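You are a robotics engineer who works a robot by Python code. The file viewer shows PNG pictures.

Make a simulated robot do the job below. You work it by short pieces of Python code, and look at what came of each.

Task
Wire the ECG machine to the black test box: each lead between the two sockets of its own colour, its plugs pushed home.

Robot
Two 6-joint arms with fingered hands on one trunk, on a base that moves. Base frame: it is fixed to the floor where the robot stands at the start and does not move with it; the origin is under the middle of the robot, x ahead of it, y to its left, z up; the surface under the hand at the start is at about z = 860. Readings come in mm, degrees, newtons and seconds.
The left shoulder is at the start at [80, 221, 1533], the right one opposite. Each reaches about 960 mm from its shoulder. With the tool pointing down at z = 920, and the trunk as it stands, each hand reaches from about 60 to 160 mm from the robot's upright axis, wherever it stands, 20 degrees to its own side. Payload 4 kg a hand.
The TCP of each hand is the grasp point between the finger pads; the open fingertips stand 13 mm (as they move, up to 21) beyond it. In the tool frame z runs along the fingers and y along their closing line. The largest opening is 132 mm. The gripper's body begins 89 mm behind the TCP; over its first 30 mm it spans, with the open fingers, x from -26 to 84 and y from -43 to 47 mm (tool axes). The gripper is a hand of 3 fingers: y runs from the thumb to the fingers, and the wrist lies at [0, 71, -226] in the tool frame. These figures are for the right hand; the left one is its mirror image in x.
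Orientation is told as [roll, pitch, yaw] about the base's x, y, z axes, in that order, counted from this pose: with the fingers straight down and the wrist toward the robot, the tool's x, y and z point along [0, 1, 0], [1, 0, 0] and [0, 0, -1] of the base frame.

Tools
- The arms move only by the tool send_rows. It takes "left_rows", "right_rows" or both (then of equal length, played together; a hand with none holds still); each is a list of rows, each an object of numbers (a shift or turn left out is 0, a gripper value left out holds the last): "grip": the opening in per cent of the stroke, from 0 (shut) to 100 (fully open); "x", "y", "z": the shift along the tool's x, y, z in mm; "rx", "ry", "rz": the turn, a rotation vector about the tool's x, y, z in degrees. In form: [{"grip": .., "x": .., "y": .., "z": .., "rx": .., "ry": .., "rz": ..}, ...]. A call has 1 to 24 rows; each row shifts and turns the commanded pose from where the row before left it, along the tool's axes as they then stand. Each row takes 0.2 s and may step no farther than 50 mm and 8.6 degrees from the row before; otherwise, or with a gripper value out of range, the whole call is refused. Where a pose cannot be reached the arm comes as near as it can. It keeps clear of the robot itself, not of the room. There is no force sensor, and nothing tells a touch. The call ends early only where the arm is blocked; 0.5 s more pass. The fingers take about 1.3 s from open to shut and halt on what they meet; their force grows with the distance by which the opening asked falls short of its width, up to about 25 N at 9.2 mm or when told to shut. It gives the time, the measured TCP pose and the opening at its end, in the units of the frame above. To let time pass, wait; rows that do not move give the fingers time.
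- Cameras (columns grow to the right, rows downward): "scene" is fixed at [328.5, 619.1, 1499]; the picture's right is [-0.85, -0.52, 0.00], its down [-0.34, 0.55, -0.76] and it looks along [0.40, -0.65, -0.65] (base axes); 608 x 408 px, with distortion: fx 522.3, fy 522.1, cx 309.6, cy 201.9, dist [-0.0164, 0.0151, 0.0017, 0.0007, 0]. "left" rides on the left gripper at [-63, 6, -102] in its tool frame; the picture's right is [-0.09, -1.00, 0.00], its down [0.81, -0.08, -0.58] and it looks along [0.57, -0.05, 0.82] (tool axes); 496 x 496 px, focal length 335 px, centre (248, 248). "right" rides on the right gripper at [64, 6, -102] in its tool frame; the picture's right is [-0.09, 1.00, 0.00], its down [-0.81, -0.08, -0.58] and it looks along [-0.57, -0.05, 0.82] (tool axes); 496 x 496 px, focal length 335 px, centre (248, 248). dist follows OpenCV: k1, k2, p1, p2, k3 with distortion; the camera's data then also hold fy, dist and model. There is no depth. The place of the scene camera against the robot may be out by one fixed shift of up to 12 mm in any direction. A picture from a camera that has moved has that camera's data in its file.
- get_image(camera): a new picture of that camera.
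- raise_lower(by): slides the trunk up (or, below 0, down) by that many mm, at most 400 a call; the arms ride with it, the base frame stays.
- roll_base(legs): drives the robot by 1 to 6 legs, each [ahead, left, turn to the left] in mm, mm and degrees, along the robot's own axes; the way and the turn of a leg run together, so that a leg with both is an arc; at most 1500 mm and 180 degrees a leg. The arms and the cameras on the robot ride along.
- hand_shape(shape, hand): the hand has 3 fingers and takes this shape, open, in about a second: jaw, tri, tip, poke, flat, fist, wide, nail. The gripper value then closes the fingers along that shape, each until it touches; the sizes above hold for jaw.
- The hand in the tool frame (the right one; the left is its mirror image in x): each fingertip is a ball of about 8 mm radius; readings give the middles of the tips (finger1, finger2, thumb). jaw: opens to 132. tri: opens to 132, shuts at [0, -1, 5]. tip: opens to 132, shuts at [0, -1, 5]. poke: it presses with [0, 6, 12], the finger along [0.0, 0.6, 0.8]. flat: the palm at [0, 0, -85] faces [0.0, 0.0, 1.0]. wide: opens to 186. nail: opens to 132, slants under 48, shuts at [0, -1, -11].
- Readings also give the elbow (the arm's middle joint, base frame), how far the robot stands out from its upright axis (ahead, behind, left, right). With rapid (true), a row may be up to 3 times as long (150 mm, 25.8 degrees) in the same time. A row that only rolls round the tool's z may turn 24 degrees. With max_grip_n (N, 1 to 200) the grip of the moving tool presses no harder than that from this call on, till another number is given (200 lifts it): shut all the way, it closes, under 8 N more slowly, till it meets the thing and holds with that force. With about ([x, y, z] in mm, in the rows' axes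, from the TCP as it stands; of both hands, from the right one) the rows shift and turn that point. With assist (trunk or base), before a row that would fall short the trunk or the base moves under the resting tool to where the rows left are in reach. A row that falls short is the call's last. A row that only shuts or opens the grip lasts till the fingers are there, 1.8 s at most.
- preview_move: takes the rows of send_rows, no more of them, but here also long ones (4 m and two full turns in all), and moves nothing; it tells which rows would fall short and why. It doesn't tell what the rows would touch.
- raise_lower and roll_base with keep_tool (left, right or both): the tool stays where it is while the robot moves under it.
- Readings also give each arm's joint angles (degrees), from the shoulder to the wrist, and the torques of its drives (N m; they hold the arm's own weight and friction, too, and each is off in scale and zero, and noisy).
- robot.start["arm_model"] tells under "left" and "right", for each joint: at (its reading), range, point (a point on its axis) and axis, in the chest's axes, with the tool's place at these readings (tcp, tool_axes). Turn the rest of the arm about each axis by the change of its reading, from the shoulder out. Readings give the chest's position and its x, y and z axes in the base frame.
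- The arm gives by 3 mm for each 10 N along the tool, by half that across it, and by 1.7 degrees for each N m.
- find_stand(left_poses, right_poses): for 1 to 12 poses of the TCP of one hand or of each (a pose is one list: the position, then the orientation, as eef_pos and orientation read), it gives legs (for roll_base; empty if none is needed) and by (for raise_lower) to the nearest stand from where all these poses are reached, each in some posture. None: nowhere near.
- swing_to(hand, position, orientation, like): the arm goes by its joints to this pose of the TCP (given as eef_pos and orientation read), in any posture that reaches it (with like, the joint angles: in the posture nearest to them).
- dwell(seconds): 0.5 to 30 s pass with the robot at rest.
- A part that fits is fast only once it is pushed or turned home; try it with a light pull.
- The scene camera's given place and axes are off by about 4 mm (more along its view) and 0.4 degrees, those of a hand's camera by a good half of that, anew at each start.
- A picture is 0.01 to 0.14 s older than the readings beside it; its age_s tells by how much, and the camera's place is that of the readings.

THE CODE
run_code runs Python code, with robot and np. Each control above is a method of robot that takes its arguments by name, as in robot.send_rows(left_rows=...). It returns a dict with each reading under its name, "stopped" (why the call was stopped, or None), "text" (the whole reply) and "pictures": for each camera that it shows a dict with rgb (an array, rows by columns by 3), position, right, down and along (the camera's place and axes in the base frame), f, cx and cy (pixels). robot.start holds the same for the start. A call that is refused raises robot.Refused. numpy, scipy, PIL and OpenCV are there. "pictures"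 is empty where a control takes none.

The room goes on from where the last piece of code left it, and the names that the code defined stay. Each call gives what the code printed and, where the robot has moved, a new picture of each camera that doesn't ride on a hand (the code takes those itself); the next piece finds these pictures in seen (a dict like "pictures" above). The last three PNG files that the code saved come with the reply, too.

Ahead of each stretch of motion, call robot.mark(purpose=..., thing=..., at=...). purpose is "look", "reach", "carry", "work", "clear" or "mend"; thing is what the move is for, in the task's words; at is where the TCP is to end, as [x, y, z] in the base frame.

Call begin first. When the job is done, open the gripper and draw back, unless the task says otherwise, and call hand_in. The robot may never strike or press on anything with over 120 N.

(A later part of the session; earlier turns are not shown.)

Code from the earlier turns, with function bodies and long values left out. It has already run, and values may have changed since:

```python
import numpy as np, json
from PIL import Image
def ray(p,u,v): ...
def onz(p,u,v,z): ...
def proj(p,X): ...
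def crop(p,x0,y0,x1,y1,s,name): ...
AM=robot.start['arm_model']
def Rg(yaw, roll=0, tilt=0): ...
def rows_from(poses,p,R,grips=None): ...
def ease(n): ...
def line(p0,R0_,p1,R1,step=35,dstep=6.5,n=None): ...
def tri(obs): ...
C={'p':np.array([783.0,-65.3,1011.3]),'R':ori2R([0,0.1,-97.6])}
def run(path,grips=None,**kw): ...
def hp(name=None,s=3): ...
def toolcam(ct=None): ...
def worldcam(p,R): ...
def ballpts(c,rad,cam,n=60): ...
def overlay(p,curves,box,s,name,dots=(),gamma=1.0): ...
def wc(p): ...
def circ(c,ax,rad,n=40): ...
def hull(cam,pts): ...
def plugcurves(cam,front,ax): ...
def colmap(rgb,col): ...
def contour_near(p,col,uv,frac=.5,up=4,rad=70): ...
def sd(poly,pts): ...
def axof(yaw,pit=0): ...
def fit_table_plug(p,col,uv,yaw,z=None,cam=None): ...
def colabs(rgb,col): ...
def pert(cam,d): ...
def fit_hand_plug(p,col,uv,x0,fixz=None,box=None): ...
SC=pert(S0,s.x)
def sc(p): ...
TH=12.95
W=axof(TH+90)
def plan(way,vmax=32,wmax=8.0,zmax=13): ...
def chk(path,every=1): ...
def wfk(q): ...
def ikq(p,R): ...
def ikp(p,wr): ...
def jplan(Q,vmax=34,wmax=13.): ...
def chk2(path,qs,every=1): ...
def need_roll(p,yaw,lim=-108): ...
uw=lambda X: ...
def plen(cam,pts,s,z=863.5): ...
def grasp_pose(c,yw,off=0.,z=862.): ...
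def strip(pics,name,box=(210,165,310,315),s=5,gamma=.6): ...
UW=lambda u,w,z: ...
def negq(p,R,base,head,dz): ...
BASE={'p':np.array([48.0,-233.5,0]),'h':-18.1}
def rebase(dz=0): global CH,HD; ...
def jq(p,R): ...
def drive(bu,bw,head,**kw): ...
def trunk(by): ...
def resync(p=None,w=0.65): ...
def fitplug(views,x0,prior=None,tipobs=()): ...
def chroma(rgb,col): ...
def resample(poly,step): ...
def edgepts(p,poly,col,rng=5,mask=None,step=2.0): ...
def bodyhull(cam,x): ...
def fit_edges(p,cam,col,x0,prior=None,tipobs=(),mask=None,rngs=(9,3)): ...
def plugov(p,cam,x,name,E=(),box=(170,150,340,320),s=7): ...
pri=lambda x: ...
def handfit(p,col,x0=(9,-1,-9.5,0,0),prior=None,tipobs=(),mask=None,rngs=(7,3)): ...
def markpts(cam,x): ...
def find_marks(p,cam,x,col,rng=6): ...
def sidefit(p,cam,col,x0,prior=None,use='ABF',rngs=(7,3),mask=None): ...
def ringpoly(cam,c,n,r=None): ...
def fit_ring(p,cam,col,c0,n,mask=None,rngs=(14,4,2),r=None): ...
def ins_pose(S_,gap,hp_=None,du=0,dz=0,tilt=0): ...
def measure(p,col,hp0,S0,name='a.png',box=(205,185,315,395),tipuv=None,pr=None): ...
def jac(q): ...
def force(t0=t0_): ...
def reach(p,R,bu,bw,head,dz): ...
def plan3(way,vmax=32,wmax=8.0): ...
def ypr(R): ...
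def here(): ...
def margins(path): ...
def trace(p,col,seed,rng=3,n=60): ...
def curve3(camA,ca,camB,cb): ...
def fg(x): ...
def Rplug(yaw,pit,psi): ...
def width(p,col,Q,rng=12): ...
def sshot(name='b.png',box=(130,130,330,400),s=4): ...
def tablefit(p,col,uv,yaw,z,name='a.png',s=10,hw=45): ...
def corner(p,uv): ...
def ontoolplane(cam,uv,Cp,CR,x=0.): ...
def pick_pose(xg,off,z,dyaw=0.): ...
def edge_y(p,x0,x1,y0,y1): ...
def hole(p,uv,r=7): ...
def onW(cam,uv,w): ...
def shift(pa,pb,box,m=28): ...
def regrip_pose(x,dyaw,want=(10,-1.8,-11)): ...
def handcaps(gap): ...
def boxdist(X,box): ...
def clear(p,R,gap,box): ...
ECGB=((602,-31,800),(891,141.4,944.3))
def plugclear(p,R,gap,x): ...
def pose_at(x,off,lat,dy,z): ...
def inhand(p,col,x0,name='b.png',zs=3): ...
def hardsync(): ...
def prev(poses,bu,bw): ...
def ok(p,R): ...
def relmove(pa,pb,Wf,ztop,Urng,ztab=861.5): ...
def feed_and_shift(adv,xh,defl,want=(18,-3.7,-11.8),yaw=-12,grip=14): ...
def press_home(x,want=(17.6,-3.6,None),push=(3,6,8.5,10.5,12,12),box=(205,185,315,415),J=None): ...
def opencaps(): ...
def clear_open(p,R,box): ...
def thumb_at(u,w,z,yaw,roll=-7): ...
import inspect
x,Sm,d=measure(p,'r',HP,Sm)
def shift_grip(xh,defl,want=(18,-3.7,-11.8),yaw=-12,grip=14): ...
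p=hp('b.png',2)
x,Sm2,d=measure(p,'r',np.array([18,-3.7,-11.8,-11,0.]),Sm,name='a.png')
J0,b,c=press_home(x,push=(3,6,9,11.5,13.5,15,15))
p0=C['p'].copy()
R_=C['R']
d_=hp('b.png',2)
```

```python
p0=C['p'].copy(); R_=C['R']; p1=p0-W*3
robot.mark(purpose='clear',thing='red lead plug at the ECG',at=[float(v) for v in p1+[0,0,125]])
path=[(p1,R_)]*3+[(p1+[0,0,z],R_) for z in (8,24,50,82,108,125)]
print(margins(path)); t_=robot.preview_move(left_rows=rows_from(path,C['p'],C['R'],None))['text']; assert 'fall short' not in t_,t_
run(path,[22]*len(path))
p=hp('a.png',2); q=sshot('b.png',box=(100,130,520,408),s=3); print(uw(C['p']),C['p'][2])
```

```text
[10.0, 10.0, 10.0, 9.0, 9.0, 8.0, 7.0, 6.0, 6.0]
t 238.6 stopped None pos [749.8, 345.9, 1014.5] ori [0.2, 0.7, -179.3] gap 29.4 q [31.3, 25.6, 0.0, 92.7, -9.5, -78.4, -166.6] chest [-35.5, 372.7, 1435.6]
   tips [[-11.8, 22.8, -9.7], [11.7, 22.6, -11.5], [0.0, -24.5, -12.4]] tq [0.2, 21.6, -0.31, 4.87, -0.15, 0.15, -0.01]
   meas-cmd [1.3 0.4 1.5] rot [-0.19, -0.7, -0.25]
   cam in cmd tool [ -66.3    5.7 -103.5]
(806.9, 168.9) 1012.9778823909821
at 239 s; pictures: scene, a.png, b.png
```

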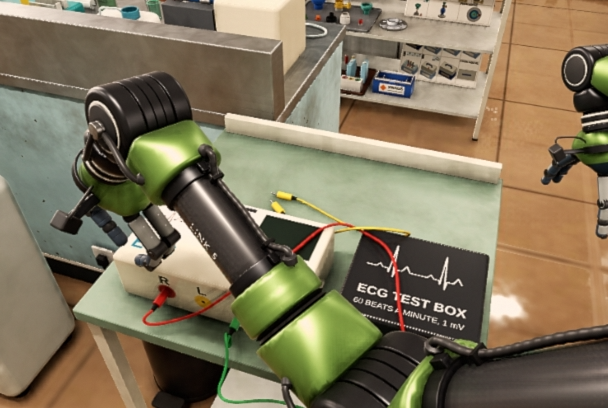

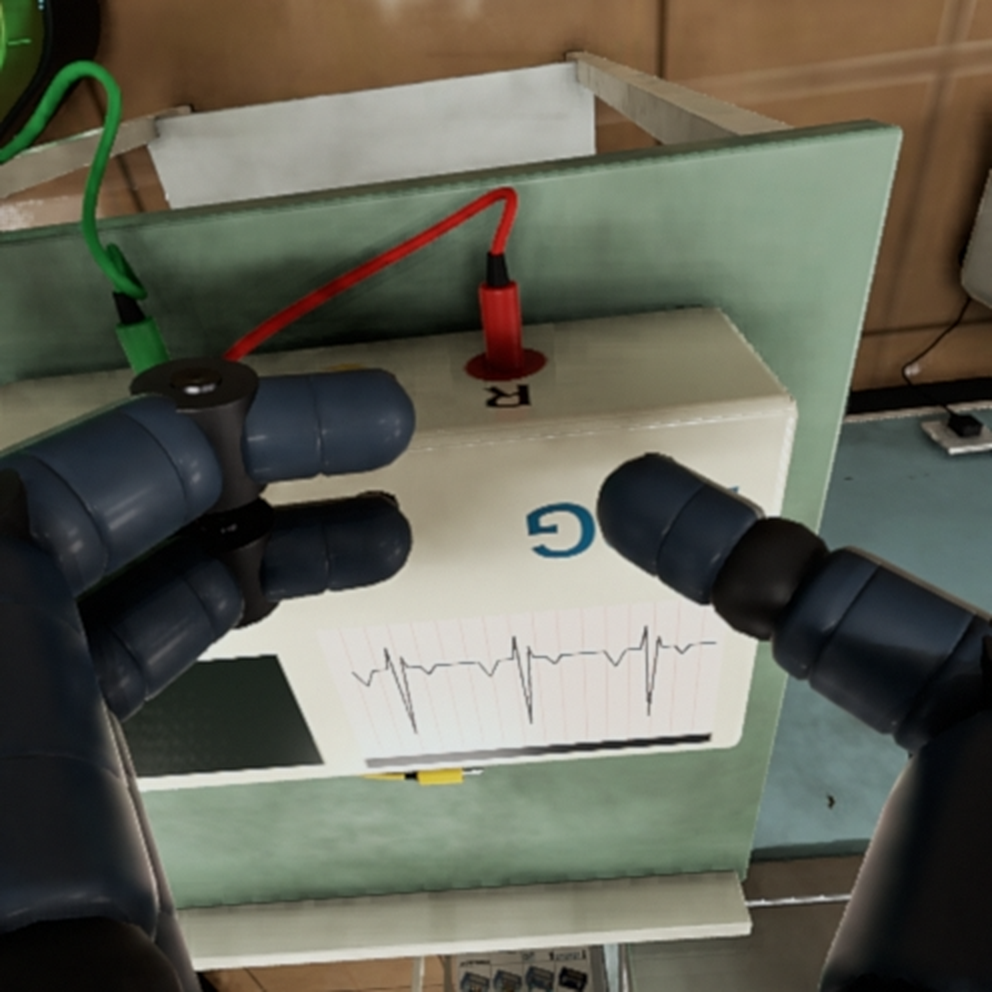

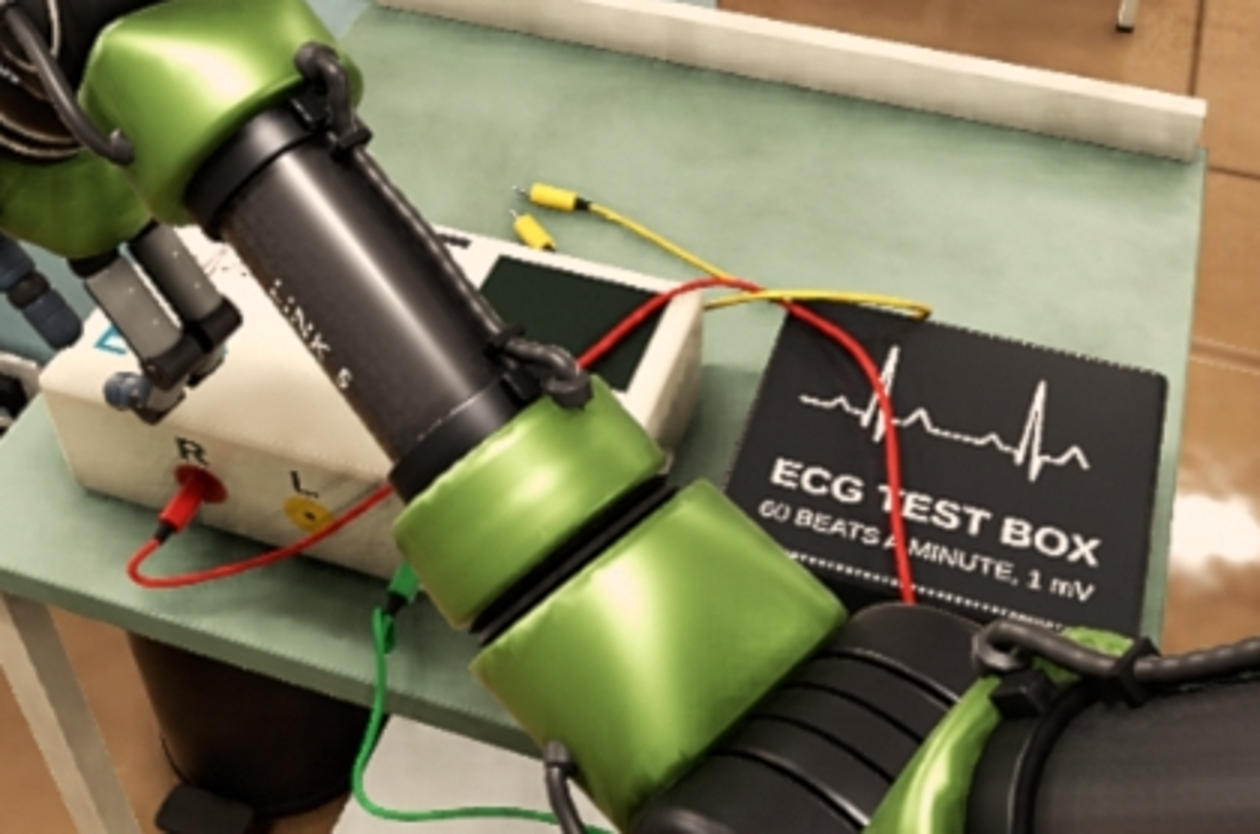

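```python
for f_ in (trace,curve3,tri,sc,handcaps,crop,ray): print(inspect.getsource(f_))
print(type(SC), SC['position'] if isinstance(SC,dict) else SC)
Image.fromarray(q['rgb']).crop((130,270,250,340)).resize((1200,700),Image.BICUBIC).save('a.png')
Image.fromarray(p['rgb']).crop((50,80,290,220)).resize((1200,700),Image.BICUBIC).save('b.png')
```

```text
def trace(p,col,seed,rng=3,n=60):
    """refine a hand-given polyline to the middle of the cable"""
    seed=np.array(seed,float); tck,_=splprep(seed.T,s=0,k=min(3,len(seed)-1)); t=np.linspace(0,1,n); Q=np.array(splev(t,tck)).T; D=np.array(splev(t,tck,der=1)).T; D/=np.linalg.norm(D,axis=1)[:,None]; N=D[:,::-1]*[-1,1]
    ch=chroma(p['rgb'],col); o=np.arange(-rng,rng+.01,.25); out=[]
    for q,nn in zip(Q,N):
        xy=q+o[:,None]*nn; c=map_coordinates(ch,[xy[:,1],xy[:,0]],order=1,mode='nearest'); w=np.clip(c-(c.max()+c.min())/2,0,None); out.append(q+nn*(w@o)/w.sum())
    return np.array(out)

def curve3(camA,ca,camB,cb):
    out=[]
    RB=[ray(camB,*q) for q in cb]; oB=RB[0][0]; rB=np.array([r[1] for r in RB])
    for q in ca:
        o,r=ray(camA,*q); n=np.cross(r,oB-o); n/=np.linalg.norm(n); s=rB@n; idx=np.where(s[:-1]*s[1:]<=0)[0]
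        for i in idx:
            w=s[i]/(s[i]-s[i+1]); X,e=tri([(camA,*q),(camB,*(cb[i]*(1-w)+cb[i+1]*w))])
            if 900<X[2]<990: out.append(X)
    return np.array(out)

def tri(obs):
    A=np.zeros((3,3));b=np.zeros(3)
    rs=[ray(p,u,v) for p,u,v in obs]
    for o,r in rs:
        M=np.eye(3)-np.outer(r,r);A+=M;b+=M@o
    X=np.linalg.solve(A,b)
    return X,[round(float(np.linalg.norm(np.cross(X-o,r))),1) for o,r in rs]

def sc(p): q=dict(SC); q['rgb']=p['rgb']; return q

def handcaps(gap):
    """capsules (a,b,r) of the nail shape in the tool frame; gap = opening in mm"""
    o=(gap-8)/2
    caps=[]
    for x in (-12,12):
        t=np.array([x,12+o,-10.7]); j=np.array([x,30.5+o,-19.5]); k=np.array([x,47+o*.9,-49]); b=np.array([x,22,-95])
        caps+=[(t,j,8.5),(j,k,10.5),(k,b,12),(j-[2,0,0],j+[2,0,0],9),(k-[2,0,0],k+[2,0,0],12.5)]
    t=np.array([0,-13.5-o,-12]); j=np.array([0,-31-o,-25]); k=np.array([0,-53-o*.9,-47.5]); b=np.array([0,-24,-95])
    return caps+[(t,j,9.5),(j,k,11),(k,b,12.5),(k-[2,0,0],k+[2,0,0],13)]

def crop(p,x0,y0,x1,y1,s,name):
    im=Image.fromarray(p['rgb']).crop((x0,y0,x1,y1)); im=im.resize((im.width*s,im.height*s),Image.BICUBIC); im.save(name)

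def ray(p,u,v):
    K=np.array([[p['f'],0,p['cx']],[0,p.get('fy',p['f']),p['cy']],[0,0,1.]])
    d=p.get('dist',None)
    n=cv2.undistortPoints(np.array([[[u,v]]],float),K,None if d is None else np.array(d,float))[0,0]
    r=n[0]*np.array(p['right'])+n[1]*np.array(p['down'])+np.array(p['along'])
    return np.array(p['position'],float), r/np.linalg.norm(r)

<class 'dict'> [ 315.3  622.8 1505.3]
at 239 s; pictures: a.png, b.png
```

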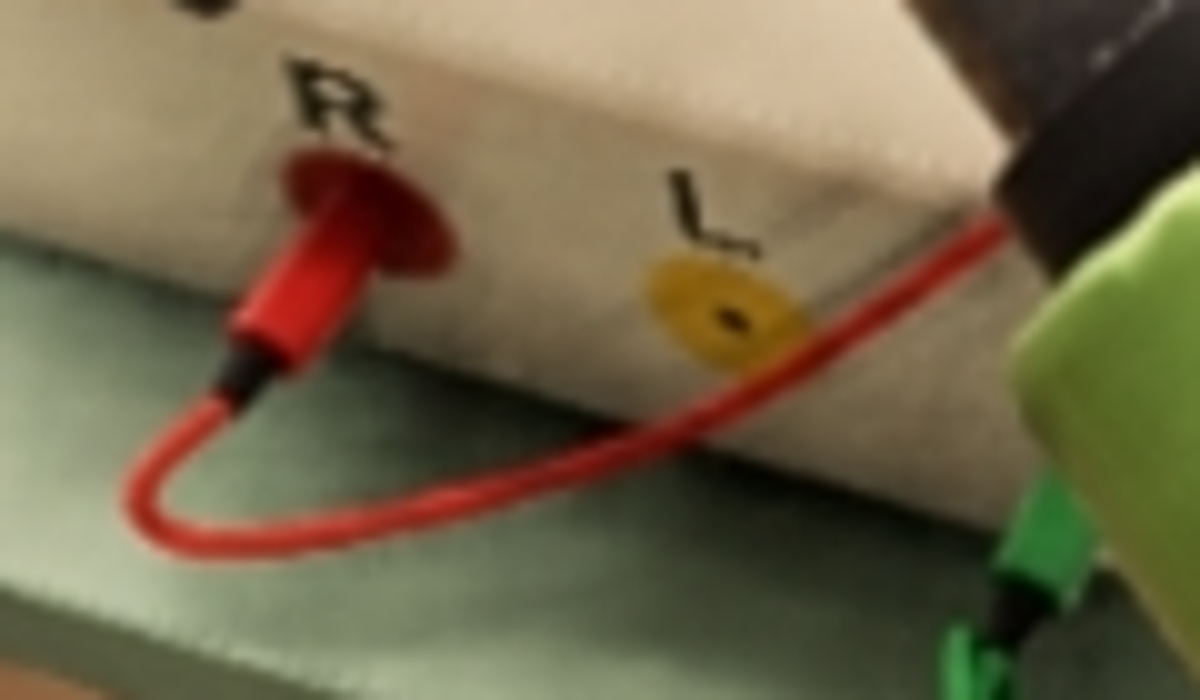

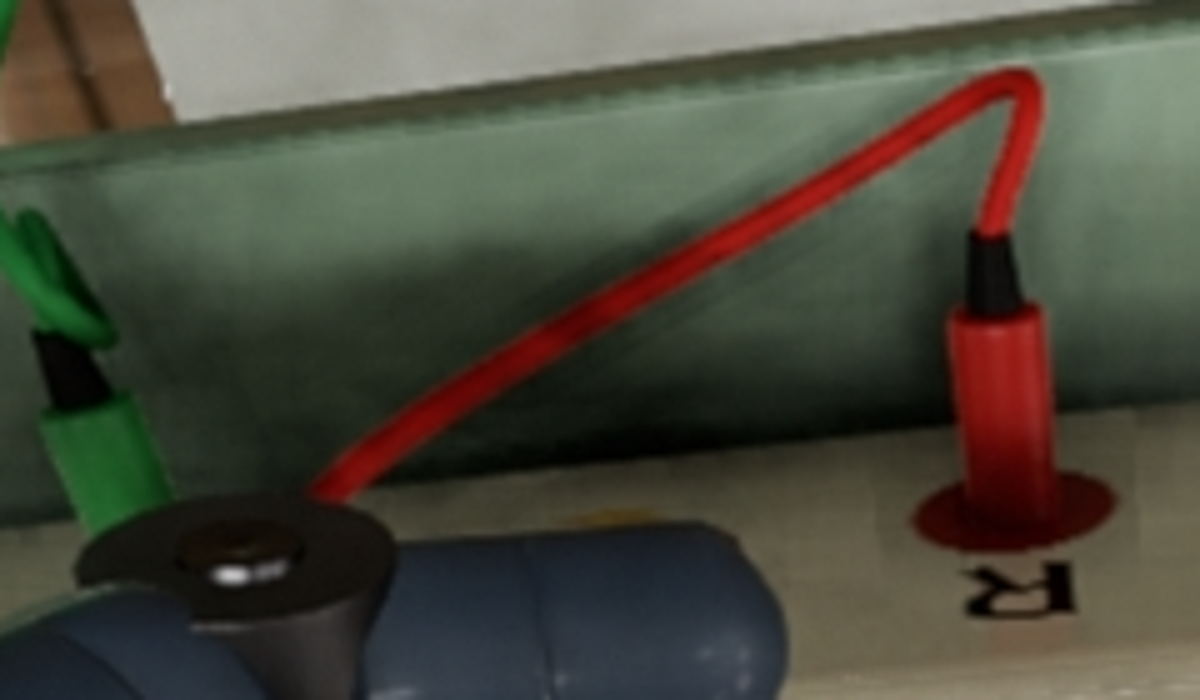

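```python
def curve3b(camA,ca,camB,cb,zr=(850,990)):
    out=[]
    RB=[ray(camB,*q) for q in cb]; oB=RB[0][0]; rB=np.array([r[1] for r in RB])
    for q in ca:
        o,r=ray(camA,*q); n=np.cross(r,oB-o); n/=np.linalg.norm(n); s=rB@n; idx=np.where(s[:-1]*s[1:]<=0)[0]
        for i in idx:
            w=s[i]/(s[i]-s[i+1]); X,e=tri([(camA,*q),(camB,*(cb[i]*(1-w)+cb[i+1]*w))])
            if zr[0]<X[2]<zr[1]: out.append(X)
    return np.array(out)
s1=np.array([(140,500),(220,545),(400,515),(600,465),(780,370),(900,290),(990,225)])/10+[130,270]-.5
s2=np.array([(1015,75),(900,140),(750,230),(600,310),(450,400),(330,490)])/5+[50,80]-.5
ca=trace(p,'r',s2,n=14); cb=trace(q,'r',s1,n=60,rng=2.5)
for X in curve3b(wc(p),ca,sc(q),cb): print(uw(X),round(X[2],1))
print('check socket',proj(sc(q),UW(746,141.4,902)),np.array([732,320])/10+[130,270]-.5)
X=onW(sc(q),cb[-1],143); print('edge',uw(X),X[2])
# yellow plugs from the scene camera
for nm,uv in (('y1',(553/3+100,197/3+130)),('y1tip',(513/3+100,191/3+130)),('y1rear',(590/3+100,206/3+130)),('y2',(533/3+100,233/3+130)),('y2tip',(510/3+100,210/3+130))):
    X=onz(sc(q),uv[0]-.5,uv[1]-.5,867); print(nm,uw(X))
```

```text
(811.4, 187.8) 884.8
(803.8, 185.7) 883.9
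(796.6, 182.7) 884.3
(789.4, 180.0) 886.0
(782.2, 177.7) 888.9
(775.1, 175.5) 891.9
(768.1, 173.8) 895.8
(761.3, 172.0) 899.7
(754.5, 170.2) 903.4
(748.1, 168.2) 907.6
(741.0, 165.7) 909.3
(735.2, 164.2) 914.6
(729.5, 162.2) 919.2
(724.1, 159.8) 923.8
check socket [[201.9 302.8]] [202.7 301.5]
edge (697.2, 143.0) 945.6907083178445
y1 (734.4, -157.2)
y1tip (760.4, -154.7)
y1rear (709.4, -156.4)
y2 (733.9, -121.6)
y2tip (755.4, -137.1)
at 239 s; pictures: none, as the robot has not moved
```

```python
xy1=np.r_[UW(729,-150,867),14,0]; xy2=np.r_[UW(728,-114,867),-22,0]
for dz in (-97,-75,-50):
  for bw in (40,60,80,100,120,140):
    o=[]
    for xx,dy in ((xy1,-7),(xy1,-3),(xy2,-7)):
        P_,R_=pose_at(xx,7,-1,dy,851.5); q_,m=reach(P_,R_,42,bw,-45.5,dz); o.append((round(m),None if q_ is None else np.round(q_[[0,1,3,4,5,6]]).tolist()))
    print(dz,bw,o)
print(AM['left']['range'])
```

```text
-97 40 [(6, [24.0, 25.0, 65.0, -37.0, -109.0, -68.0]), (4, [24.0, 26.0, 64.0, -35.0, -111.0, -64.0]), (27, [27.0, 14.0, 82.0, -39.0, -88.0, -102.0])]
-97 60 [(6, [22.0, 28.0, 62.0, -36.0, -109.0, -65.0]), (5, [22.0, 29.0, 60.0, -35.0, -110.0, -62.0]), (26, [25.0, 16.0, 79.0, -40.0, -89.0, -100.0])]
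-97 80 [(7, [20.0, 30.0, 58.0, -35.0, -108.0, -63.0]), (5, [21.0, 31.0, 56.0, -34.0, -110.0, -59.0]), (26, [23.0, 18.0, 77.0, -40.0, -89.0, -98.0])]
-97 100 [(7, [19.0, 33.0, 53.0, -34.0, -108.0, -60.0]), (6, [19.0, 34.0, 51.0, -33.0, -109.0, -57.0]), (25, [21.0, 20.0, 74.0, -40.0, -90.0, -96.0])]
-97 120 [(8, [17.0, 36.0, 48.0, -33.0, -107.0, -58.0]), (7, [17.0, 37.0, 46.0, -32.0, -108.0, -54.0]), (25, [19.0, 22.0, 70.0, -40.0, -90.0, -94.0])]
-97 140 [(10, [16.0, 40.0, 41.0, -32.0, -105.0, -55.0]), (9, [16.0, 41.0, 39.0, -31.0, -106.0, -51.0]), (25, [17.0, 24.0, 67.0, -40.0, -90.0, -92.0])]
-75 40 [(10, [24.0, 26.0, 61.0, -36.0, -105.0, -65.0]), (8, [24.0, 27.0, 59.0, -35.0, -107.0, -62.0]), (30, [27.0, 14.0, 78.0, -40.0, -85.0, -99.0])]
-75 60 [(10, [22.0, 28.0, 57.0, -35.0, -105.0, -63.0]), (8, [22.0, 29.0, 55.0, -34.0, -107.0, -59.0]), (29, [25.0, 16.0, 76.0, -40.0, -86.0, -97.0])]
-75 80 [(10, [20.0, 31.0, 52.0, -34.0, -105.0, -60.0]), (9, [21.0, 32.0, 51.0, -33.0, -106.0, -57.0]), (28, [23.0, 18.0, 73.0, -40.0, -87.0, -95.0])]
-75 100 [(11, [19.0, 34.0, 47.0, -34.0, -104.0, -58.0]), (10, [19.0, 35.0, 45.0, -32.0, -105.0, -54.0]), (28, [21.0, 20.0, 70.0, -40.0, -87.0, -93.0])]
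-75 120 [(13, [17.0, 38.0, 41.0, -33.0, -102.0, -55.0]), (12, [17.0, 39.0, 38.0, -31.0, -103.0, -51.0]), (28, [19.0, 22.0, 66.0, -40.0, -87.0, -91.0])]
-75 140 [(12, [16.0, 42.0, 32.0, -32.0, -100.0, -52.0]), (9, [16.0, 44.0, 29.0, -30.0, -100.0, -48.0]), (28, [17.0, 25.0, 62.0, -40.0, -87.0, -89.0])]
-50 40 [(14, [24.0, 27.0, 55.0, -35.0, -101.0, -62.0]), (12, [24.0, 28.0, 53.0, -34.0, -103.0, -59.0]), (33, [27.0, 15.0, 73.0, -40.0, -82.0, -96.0])]
-50 60 [(14, [22.0, 30.0, 50.0, -34.0, -101.0, -60.0]), (13, [22.0, 31.0, 48.0, -33.0, -102.0, -56.0]), (32, [25.0, 17.0, 71.0, -40.0, -83.0, -94.0])]
-50 80 [(15, [20.0, 33.0, 45.0, -34.0, -100.0, -57.0]), (14, [21.0, 34.0, 43.0, -32.0, -101.0, -54.0]), (32, [23.0, 19.0, 68.0, -40.0, -83.0, -92.0])]
-50 100 [(16, [19.0, 36.0, 39.0, -33.0, -99.0, -54.0]), (15, [19.0, 38.0, 36.0, -31.0, -100.0, -51.0]), (31, [21.0, 21.0, 64.0, -40.0, -84.0, -90.0])]
-50 120 [(10, [17.0, 41.0, 30.0, -32.0, -96.0, -51.0]), (6, [17.0, 43.0, 26.0, -30.0, -96.0, -47.0]), (31, [19.0, 23.0, 61.0, -40.0, -84.0, -88.0])]
-50 140 [(-99, None), (-99, None), (31, [17.0, 26.0, 57.0, -41.0, -84.0, -86.0])]
[[-107.0, 107.0], [-66.0, 124.0], [0.0, 0.0], [2.0, 147.0], [-164.0, 164.0], [-115.0, 115.0], [-172.0, 172.0]]
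at 239 s; pictures: none, as the robot has not moved
```

```python
P_,R_=pose_at(xy1,7,-1,-7,851.5)
robot.mark(purpose='reach',thing='yellow lead plug',at=[float(v) for v in P_])
drive(42,130,BASE['h'])
p=hp('a.png',2); q=sshot('b.png',box=(100,130,520,408),s=3); print(uw(C['p']),C['p'][2])
```

```text
t 241.3 stopped None pos [804.8, 102.2, 1015.7] ori [0.3, 0.6, -179.5] gap 29.4 q [31.3, 25.6, 0.0, 92.7, -9.5, -78.5, -166.6] chest [19.3, 132.4, 1436.3]
   tips [[-11.8, 22.8, -9.7], [11.7, 22.6, -11.5], [0.0, -24.5, -12.4]] tq [-0.09, 21.32, -0.01, 5.08, 0.08, 0.22, -0.07]
   base [16.2, 133.0, -45.5] (45.6, 126.0)
rebase [[ 5.3 -5.3  0. ]
 [-1.2  1.2  2. ]
 [-2.1  2.   1.3]
 [-2.1  2.   1.3]] -0.29239988132568834
   cam in cmd tool [ -65.3    7.8 -103.3]
(807.0, -81.3) 1012.9778823909821
at 241 s; pictures: scene, a.png, b.png
```

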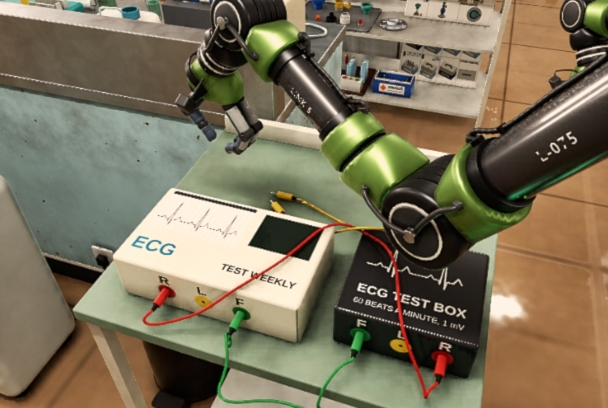

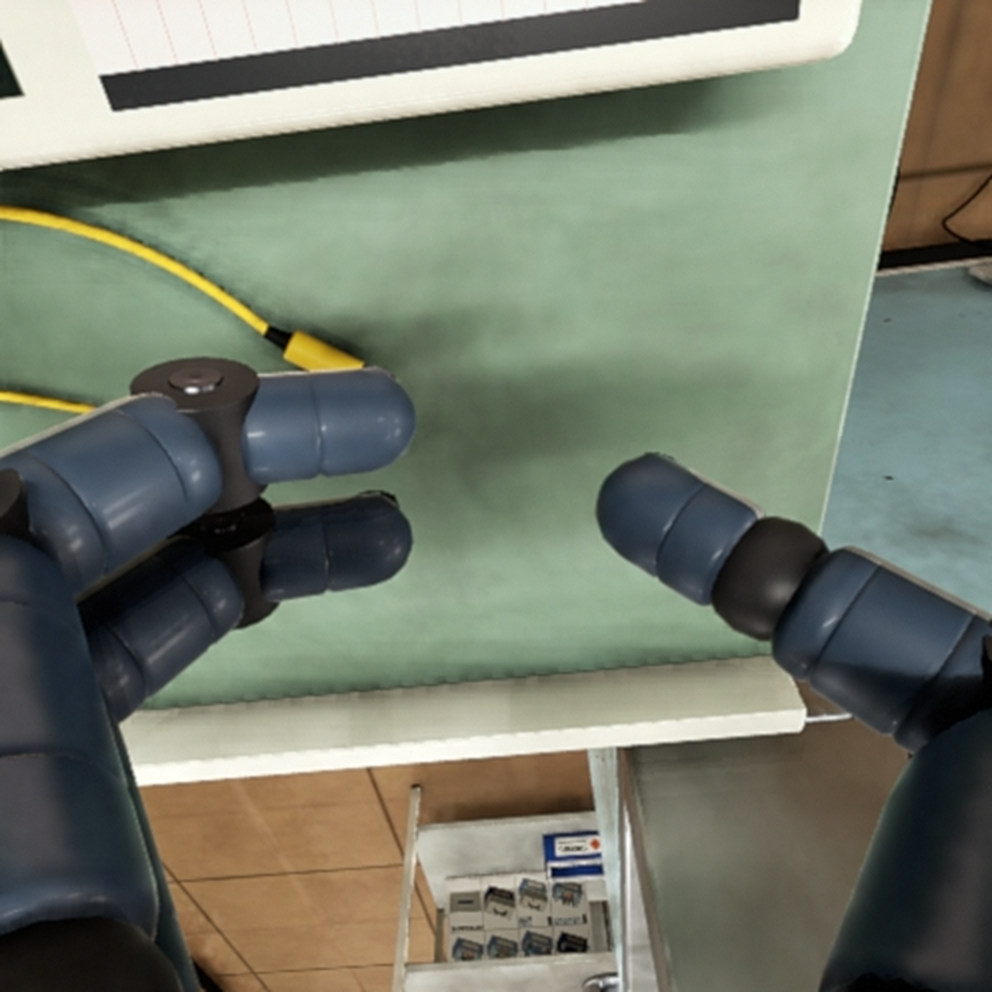

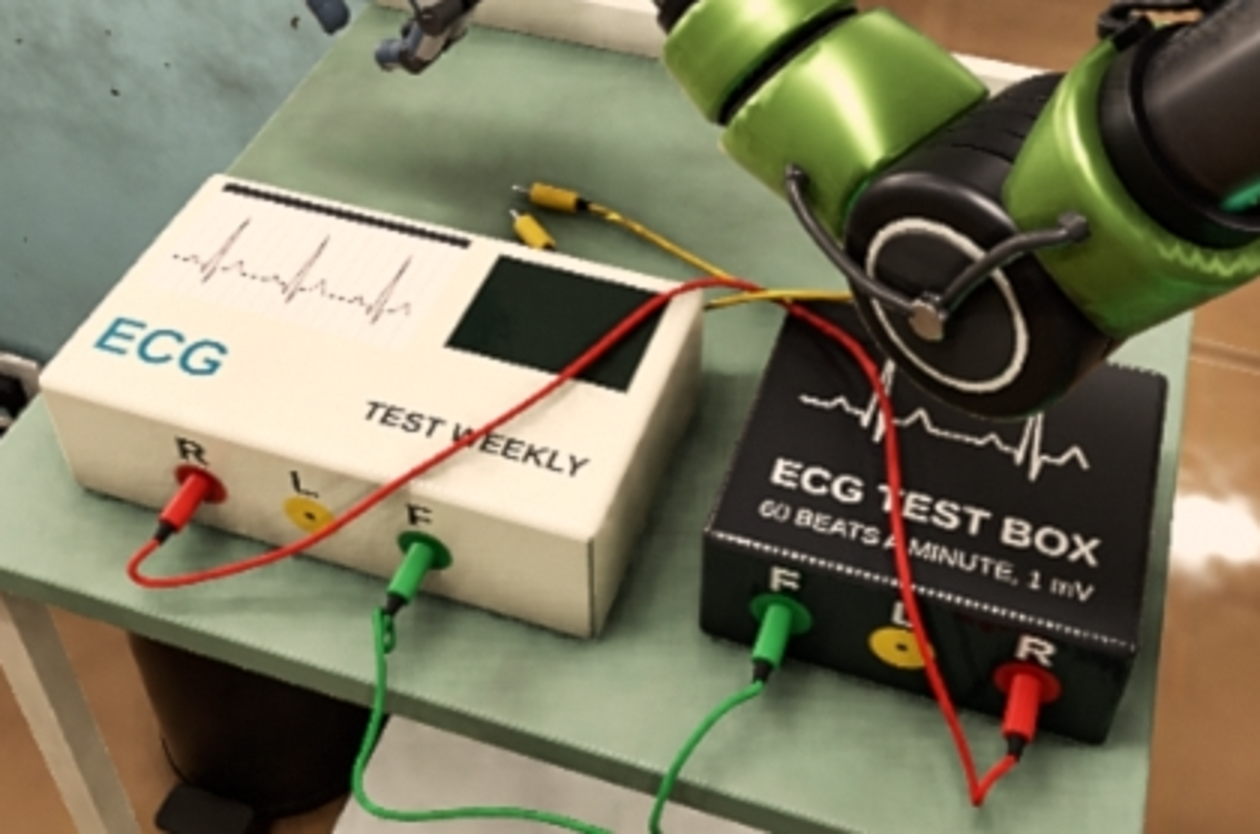

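```python
print(uw(onz(wc(p),143,171.5,867)),uw(onz(wc(p),134,165.5,867)))
xy1=np.r_[UW(730,-151,867),15,0]
P_,R_=pose_at(xy1,7,-1,-7,886)
path=plan3([here(),(UW(755,-135,965),-122,0,0),(P_,*ypr(R_))],vmax=32,wmax=8.2)
print(len(path),margins(path),[round(clear(a,b,22,ECGB)) for a,b in path])
t_=robot.preview_move(left_rows=rows_from(path,C['p'],C['R'],None))['text']; print(t_)
```

```text
(720.5, -109.6) (715.1, -104.0)
14 [10.0, 17.0, 26.0, 30.0, 27.0, 24.0, 20.0, 16.0, 13.0, 9.0, 7.0, 5.0, 4.0, 3.0] [79, 82, 85, 88, 89, 88, 83, 79, 71, 62, 53, 48, 48, 48]
every row is in reach
left fingertips at the last pose, as now bent (base frame): [[732.0, -10.0, 898.0], [756.0, -7.0, 899.0], [737.0, 38.0, 900.0]]
at 241 s; pictures: scene
```

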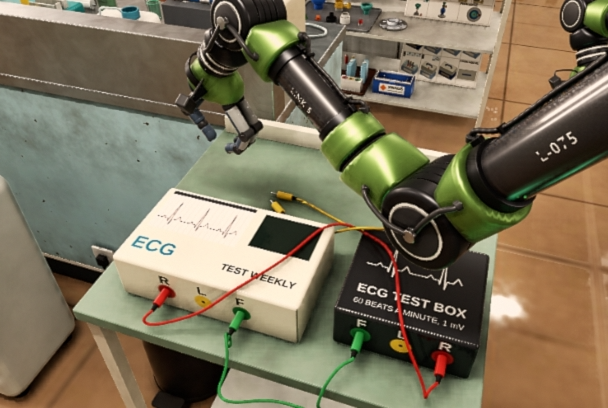

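```python
run(path,[16]*len(path))
p=hp('b.png',2); cam=wc(p); print(proj(cam,xy1[:3]),proj(cam,UW(733,-118,867)))
```

```text
t 244.5 stopped None pos [740.0, 14.0, 887.4] ori [0.7, 0.0, -82.4] gap 20.4 q [16.6, 34.9, 0.0, 55.7, -34.3, -112.5, -60.3] chest [19.0, 130.2, 1434.2]
   tips [[-12.2, 19.3, -11.3], [12.2, 19.2, -10.8], [0.0, -18.6, -11.6]] tq [-0.23, 24.62, -0.57, 4.16, -0.2, -0.39, -0.13]
   meas-cmd [ 1.5 -0.5  1.4] rot [0.1, -0.69, -0.4]
   cam in cmd tool [ -63.9    5.6 -102.1]
[[251.4 219.2]] [[330.4 225.8]]
at 245 s; pictures: scene, b.png
```

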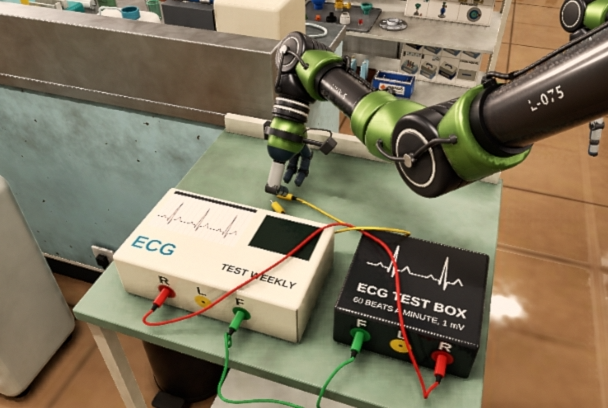

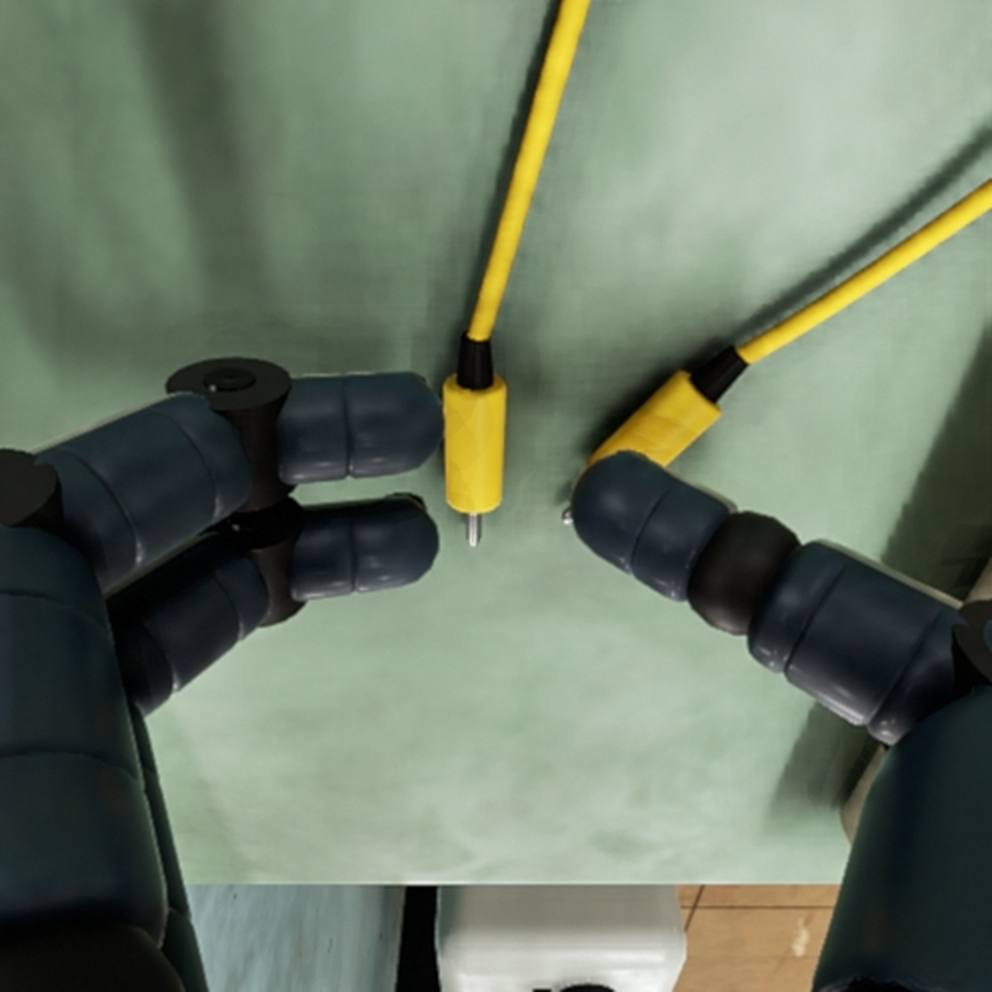

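```python
xy1=tablefit(p,'y',(237,222),15,866.5,name='a.png')
tip=onz(cam,283.5,258.5,866); rear=onz(cam,371,177.5,867); dd=tip-rear; yw=np.degrees(np.arctan2(dd[1],dd[0])); print(np.linalg.norm(dd),yw)
xy2=np.r_[tip-28*axof(yw),yw,0]; print('y2',uw(xy2[:3]),xy2)
plugov(p,cam,xy2,'b.png',None,box=(275,160,385,270),s=8)
for lat in (-1,-3,-4):
  for dy in (-7,-3):
    P_,R_=pose_at(xy1,7,lat,dy,856.5); print(lat,dy,plugclear(P_,R_,20.4,xy1),plugclear(P_,R_,20.4,xy2),jq(P_,R_)[1])
```

```text
plug (731.5, -157.0) [748.1  10.9 866.6  11.5  -4.8] 0.16 71
49.96734497991862 -24.74815510246634
y2 (728.8, -119.2) [737.   47.2 866.  -24.7   0. ]
Traceback (most recent call last):
  File "code182", line 4, in <module>
    plugov(p,cam,xy2,'b.png',None,box=(275,160,385,270),s=8)
    ~~~~~~^^^^^^^^^^^^^^^^^^^^^^^^^^^^^^^^^^^^^^^^^^^^^^^^^^
  File "code65", line 36, in plugov
    ax=axof(x[3],x[4]); overlay(p,plugcurves(cam,x[:3]+ax*14,ax),box,s,name,dots=E,gamma=.7)
                        ~~~~~~~^^^^^^^^^^^^^^^^^^^^^^^^^^^^^^^^^^^^^^^^^^^^^^^^^^^^^^^^^^^^^
  File "code21", line 22, in overlay
    for q in dots:
             ^^^^
TypeError: 'NoneType' object is not iterable
at 245 s; pictures: a.png
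```

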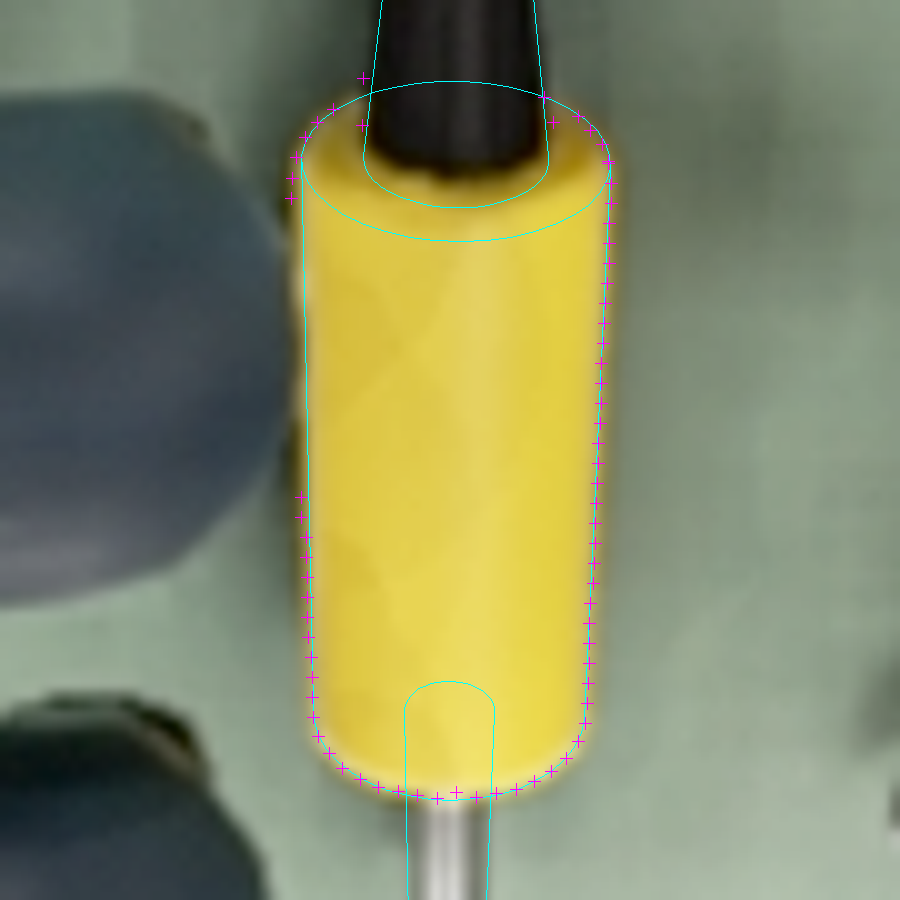

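```python
plugov(p,cam,xy2,'b.png',np.zeros((0,2)),box=(275,160,385,270),s=8)
xs_,res,E,mk=sidefit(p,cam,'y',xy1,use='AF',prior=lambda x:np.array([(x[2]-867)*2,x[4]/3]),rngs=(5,3)); print(uw(xs_[:3]),xs_,res)
plugov(p,cam,xs_,'a.png',E,box=(195,160,285,280),s=8)
for lat in (-1,-3,-4):
  for dy in (-7,-3):
    P_,R_=pose_at(xy1,7,lat,dy,856.5); print(lat,dy,plugclear(P_,R_,20.4,xy1),plugclear(P_,R_,20.4,xy2),round(jq(P_,R_)[1],1))
```

```text
(730.6, -157.0) [747.2  10.7 867.2  11.3  -3.3] [-0.  0.]
-1 -7 (np.float64(3.7), np.float64(5.2), np.float64(4.0)) (np.float64(40.0), np.float64(33.6), np.float64(-3.6)) 10.1
-1 -3 (np.float64(4.6), np.float64(4.9), np.float64(3.6)) (np.float64(40.6), np.float64(32.9), np.float64(-2.7)) 8.9
-3 -7 (np.float64(5.7), np.float64(7.2), np.float64(2.0)) (np.float64(41.8), np.float64(35.5), np.float64(-2.4)) 10.2
-3 -3 (np.float64(6.6), np.float64(6.9), np.float64(1.6)) (np.float64(42.4), np.float64(34.8), np.float64(-1.5)) 9.1
-4 -7 (np.float64(6.6), np.float64(8.2), np.float64(1.0)) (np.float64(42.8), np.float64(36.5), np.float64(-1.9)) 10.3
-4 -3 (np.float64(7.6), np.float64(7.9), np.float64(0.7)) (np.float64(43.3), np.float64(35.7), np.float64(-1.0)) 9.2
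at 245 s; pictures: b.png, a.png
```

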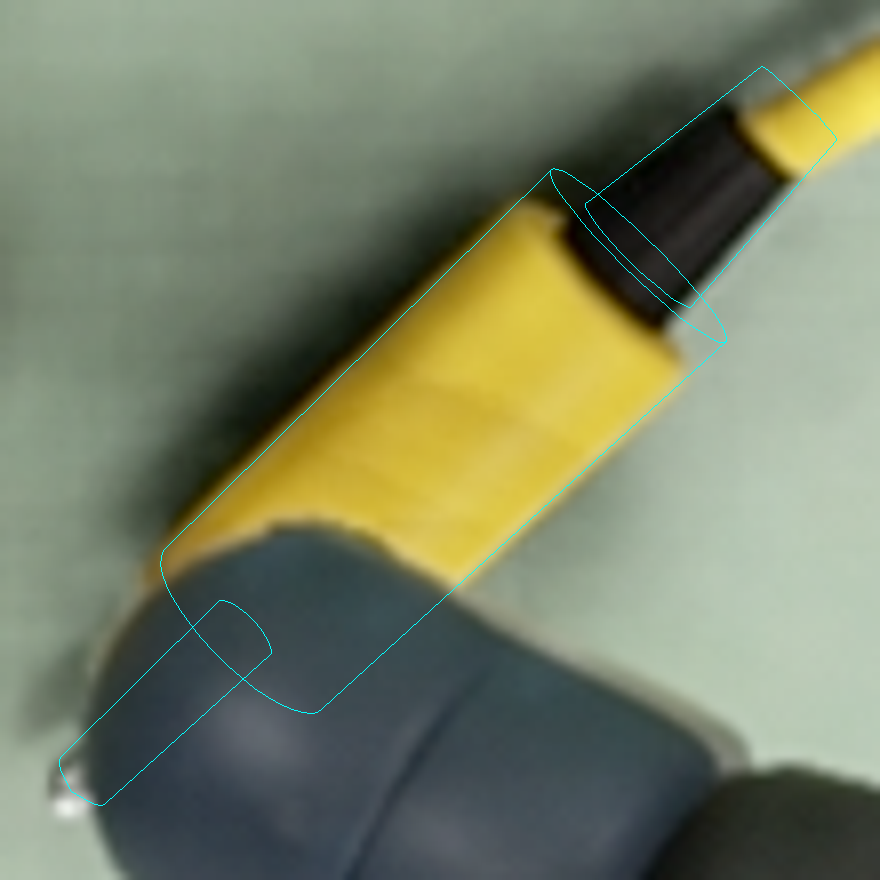

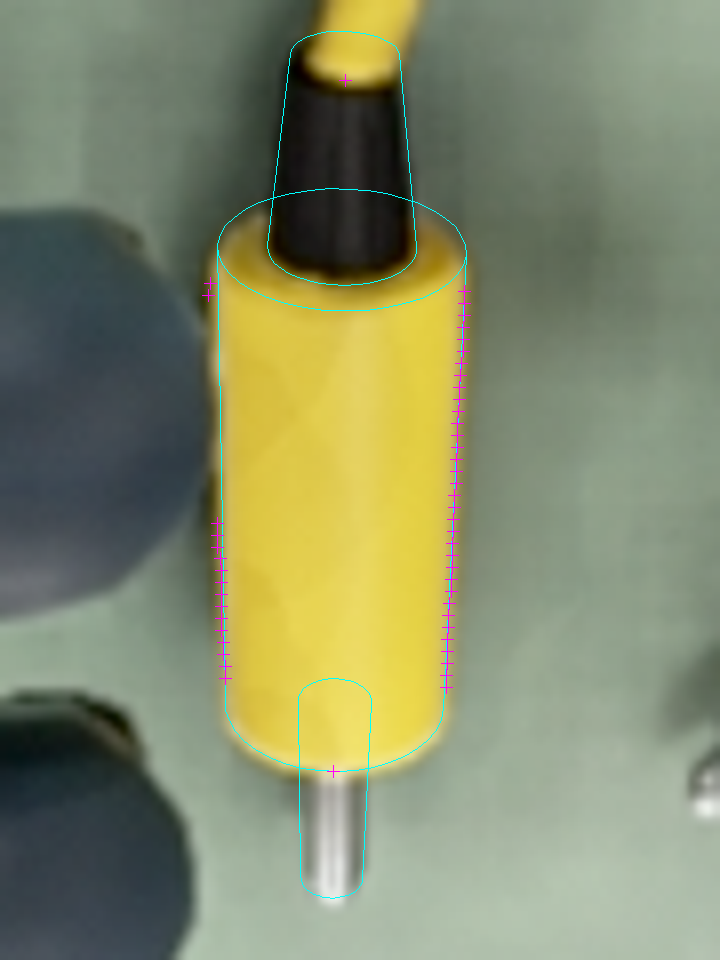

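```python
xy1=xs_.copy(); xy1[4]=0
P_,R_=pose_at(xy1,7.5,-3,-6,851.5)
path=[(P_+[0,0,z],R_) for z in (27,16,7,2,0)]
print(margins(path)); t_=robot.preview_move(left_rows=rows_from(path,C['p'],C['R'],None))['text']; assert 'fall short' not in t_,t_
run(path,[16]*len(path))
p=hp('b.png',2)
x=inhand(p,'y',[7.5,-3,-10,6,0],name='a.png')
```

```text
[6.0, 8.0, 9.0, 10.0, 11.0]
t 246.0 stopped None pos [742.7, 5.8, 857.4] ori [0.6, -0.1, -84.8] gap 21.9 q [15.9, 37.2, 0.0, 46.5, -33.5, -105.7, -57.8] chest [17.3, 131.0, 1436.0]
   tips [[-11.6, 18.1, -11.7], [12.2, 19.2, -10.8], [-0.1, -18.7, -13.0]] tq [-0.83, 21.77, -0.71, 3.82, 0.16, 0.26, -0.06]
   meas-cmd [ 2.7 -1.2  5.9] rot [-0.04, -0.61, -0.14]
   cam in cmd tool [ -63.2    5.8 -106.8]
in hand [  6.5  -3.5 -13.3  -6.4   4.5] [ 0. -0.]
at 246 s; pictures: scene, b.png, a.png
```

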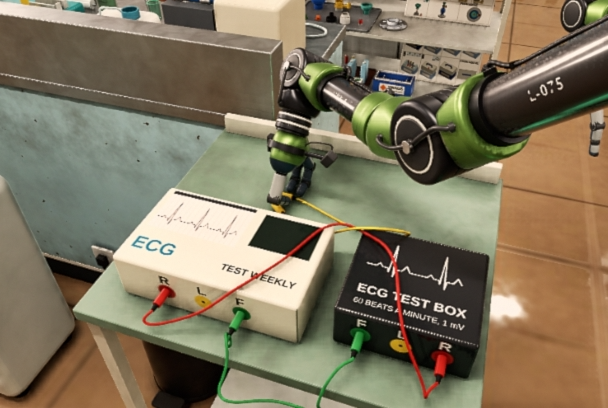

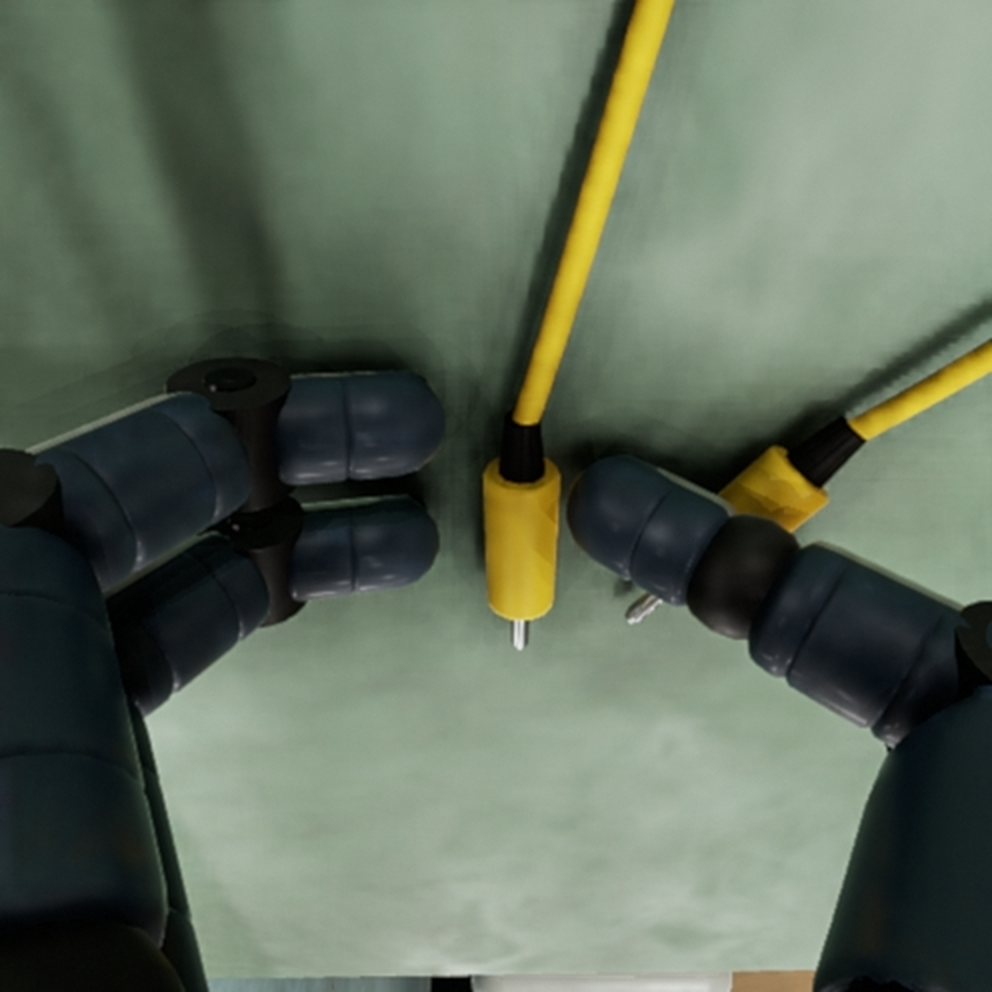

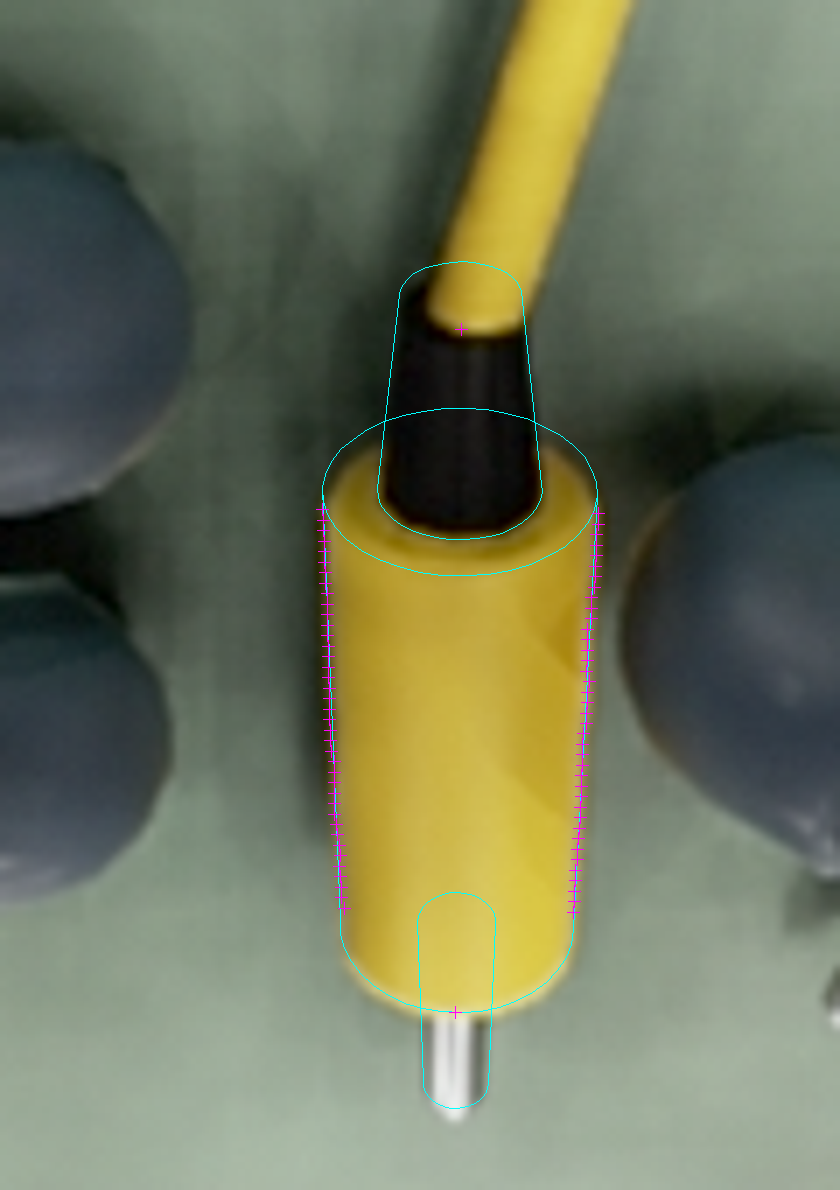

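```python
P_,R_=C['p'].copy(),C['R']
run([(P_,R_)],[0],max_grip_n=5)
pg=hp()
robot.mark(purpose='carry',thing='yellow lead plug to the test box yellow socket',at=[float(v) for v in UW(465,160,892)])
run([(P_+[0,0,z],R_) for z in (8,16,24,32)])
p=hp('b.png',2)
x_=inhand(p,'y',[8.3,-1.8,-10.5,-7,3],name='a.png',zs=1)
strip([pg,p],'c.png',box=(195,165,315,335),s=5)
```

```text
t 247.0 stopped None pos [744.6, 6.0, 858.4] ori [0.7, -0.2, -84.9] gap 8.4 q [15.9, 37.3, 0.0, 46.5, -33.5, -105.6, -57.8] chest [17.8, 131.0, 1435.9]
   tips [[-10.9, 8.4, -10.1], [12.1, 12.4, -9.9], [0.5, -13.6, -13.1]] tq [-1.39, 19.64, -0.19, 2.65, 0.33, -0.02, -0.05]
   meas-cmd [ 4.6 -1.   6.9] rot [-0.14, -0.72, -0.24]
   cam in cmd tool [ -62.6    6.6 -106. ]
t 248.6 stopped None pos [743.4, 7.0, 884.8] ori [0.6, -0.3, -84.9] gap 7.7 q [16.0, 35.6, 0.0, 54.3, -34.5, -110.6, -61.5] chest [18.8, 131.2, 1434.8]
   tips [[-12.3, 9.0, -12.0], [11.5, 11.6, -11.5], [0.5, -13.6, -13.1]] tq [-0.25, 24.8, -0.25, 4.7, -0.41, -0.3, -0.11]
   meas-cmd [ 3.4 -0.   1.3] rot [-0.24, -0.62, -0.24]
   cam in cmd tool [ -63.5    4.9 -101.9]
in hand [  8.1  -1.9 -10.3  -3.6   2.4] [ 0. -0.]
at 249 s; pictures: scene, b.png, a.png, c.png
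```

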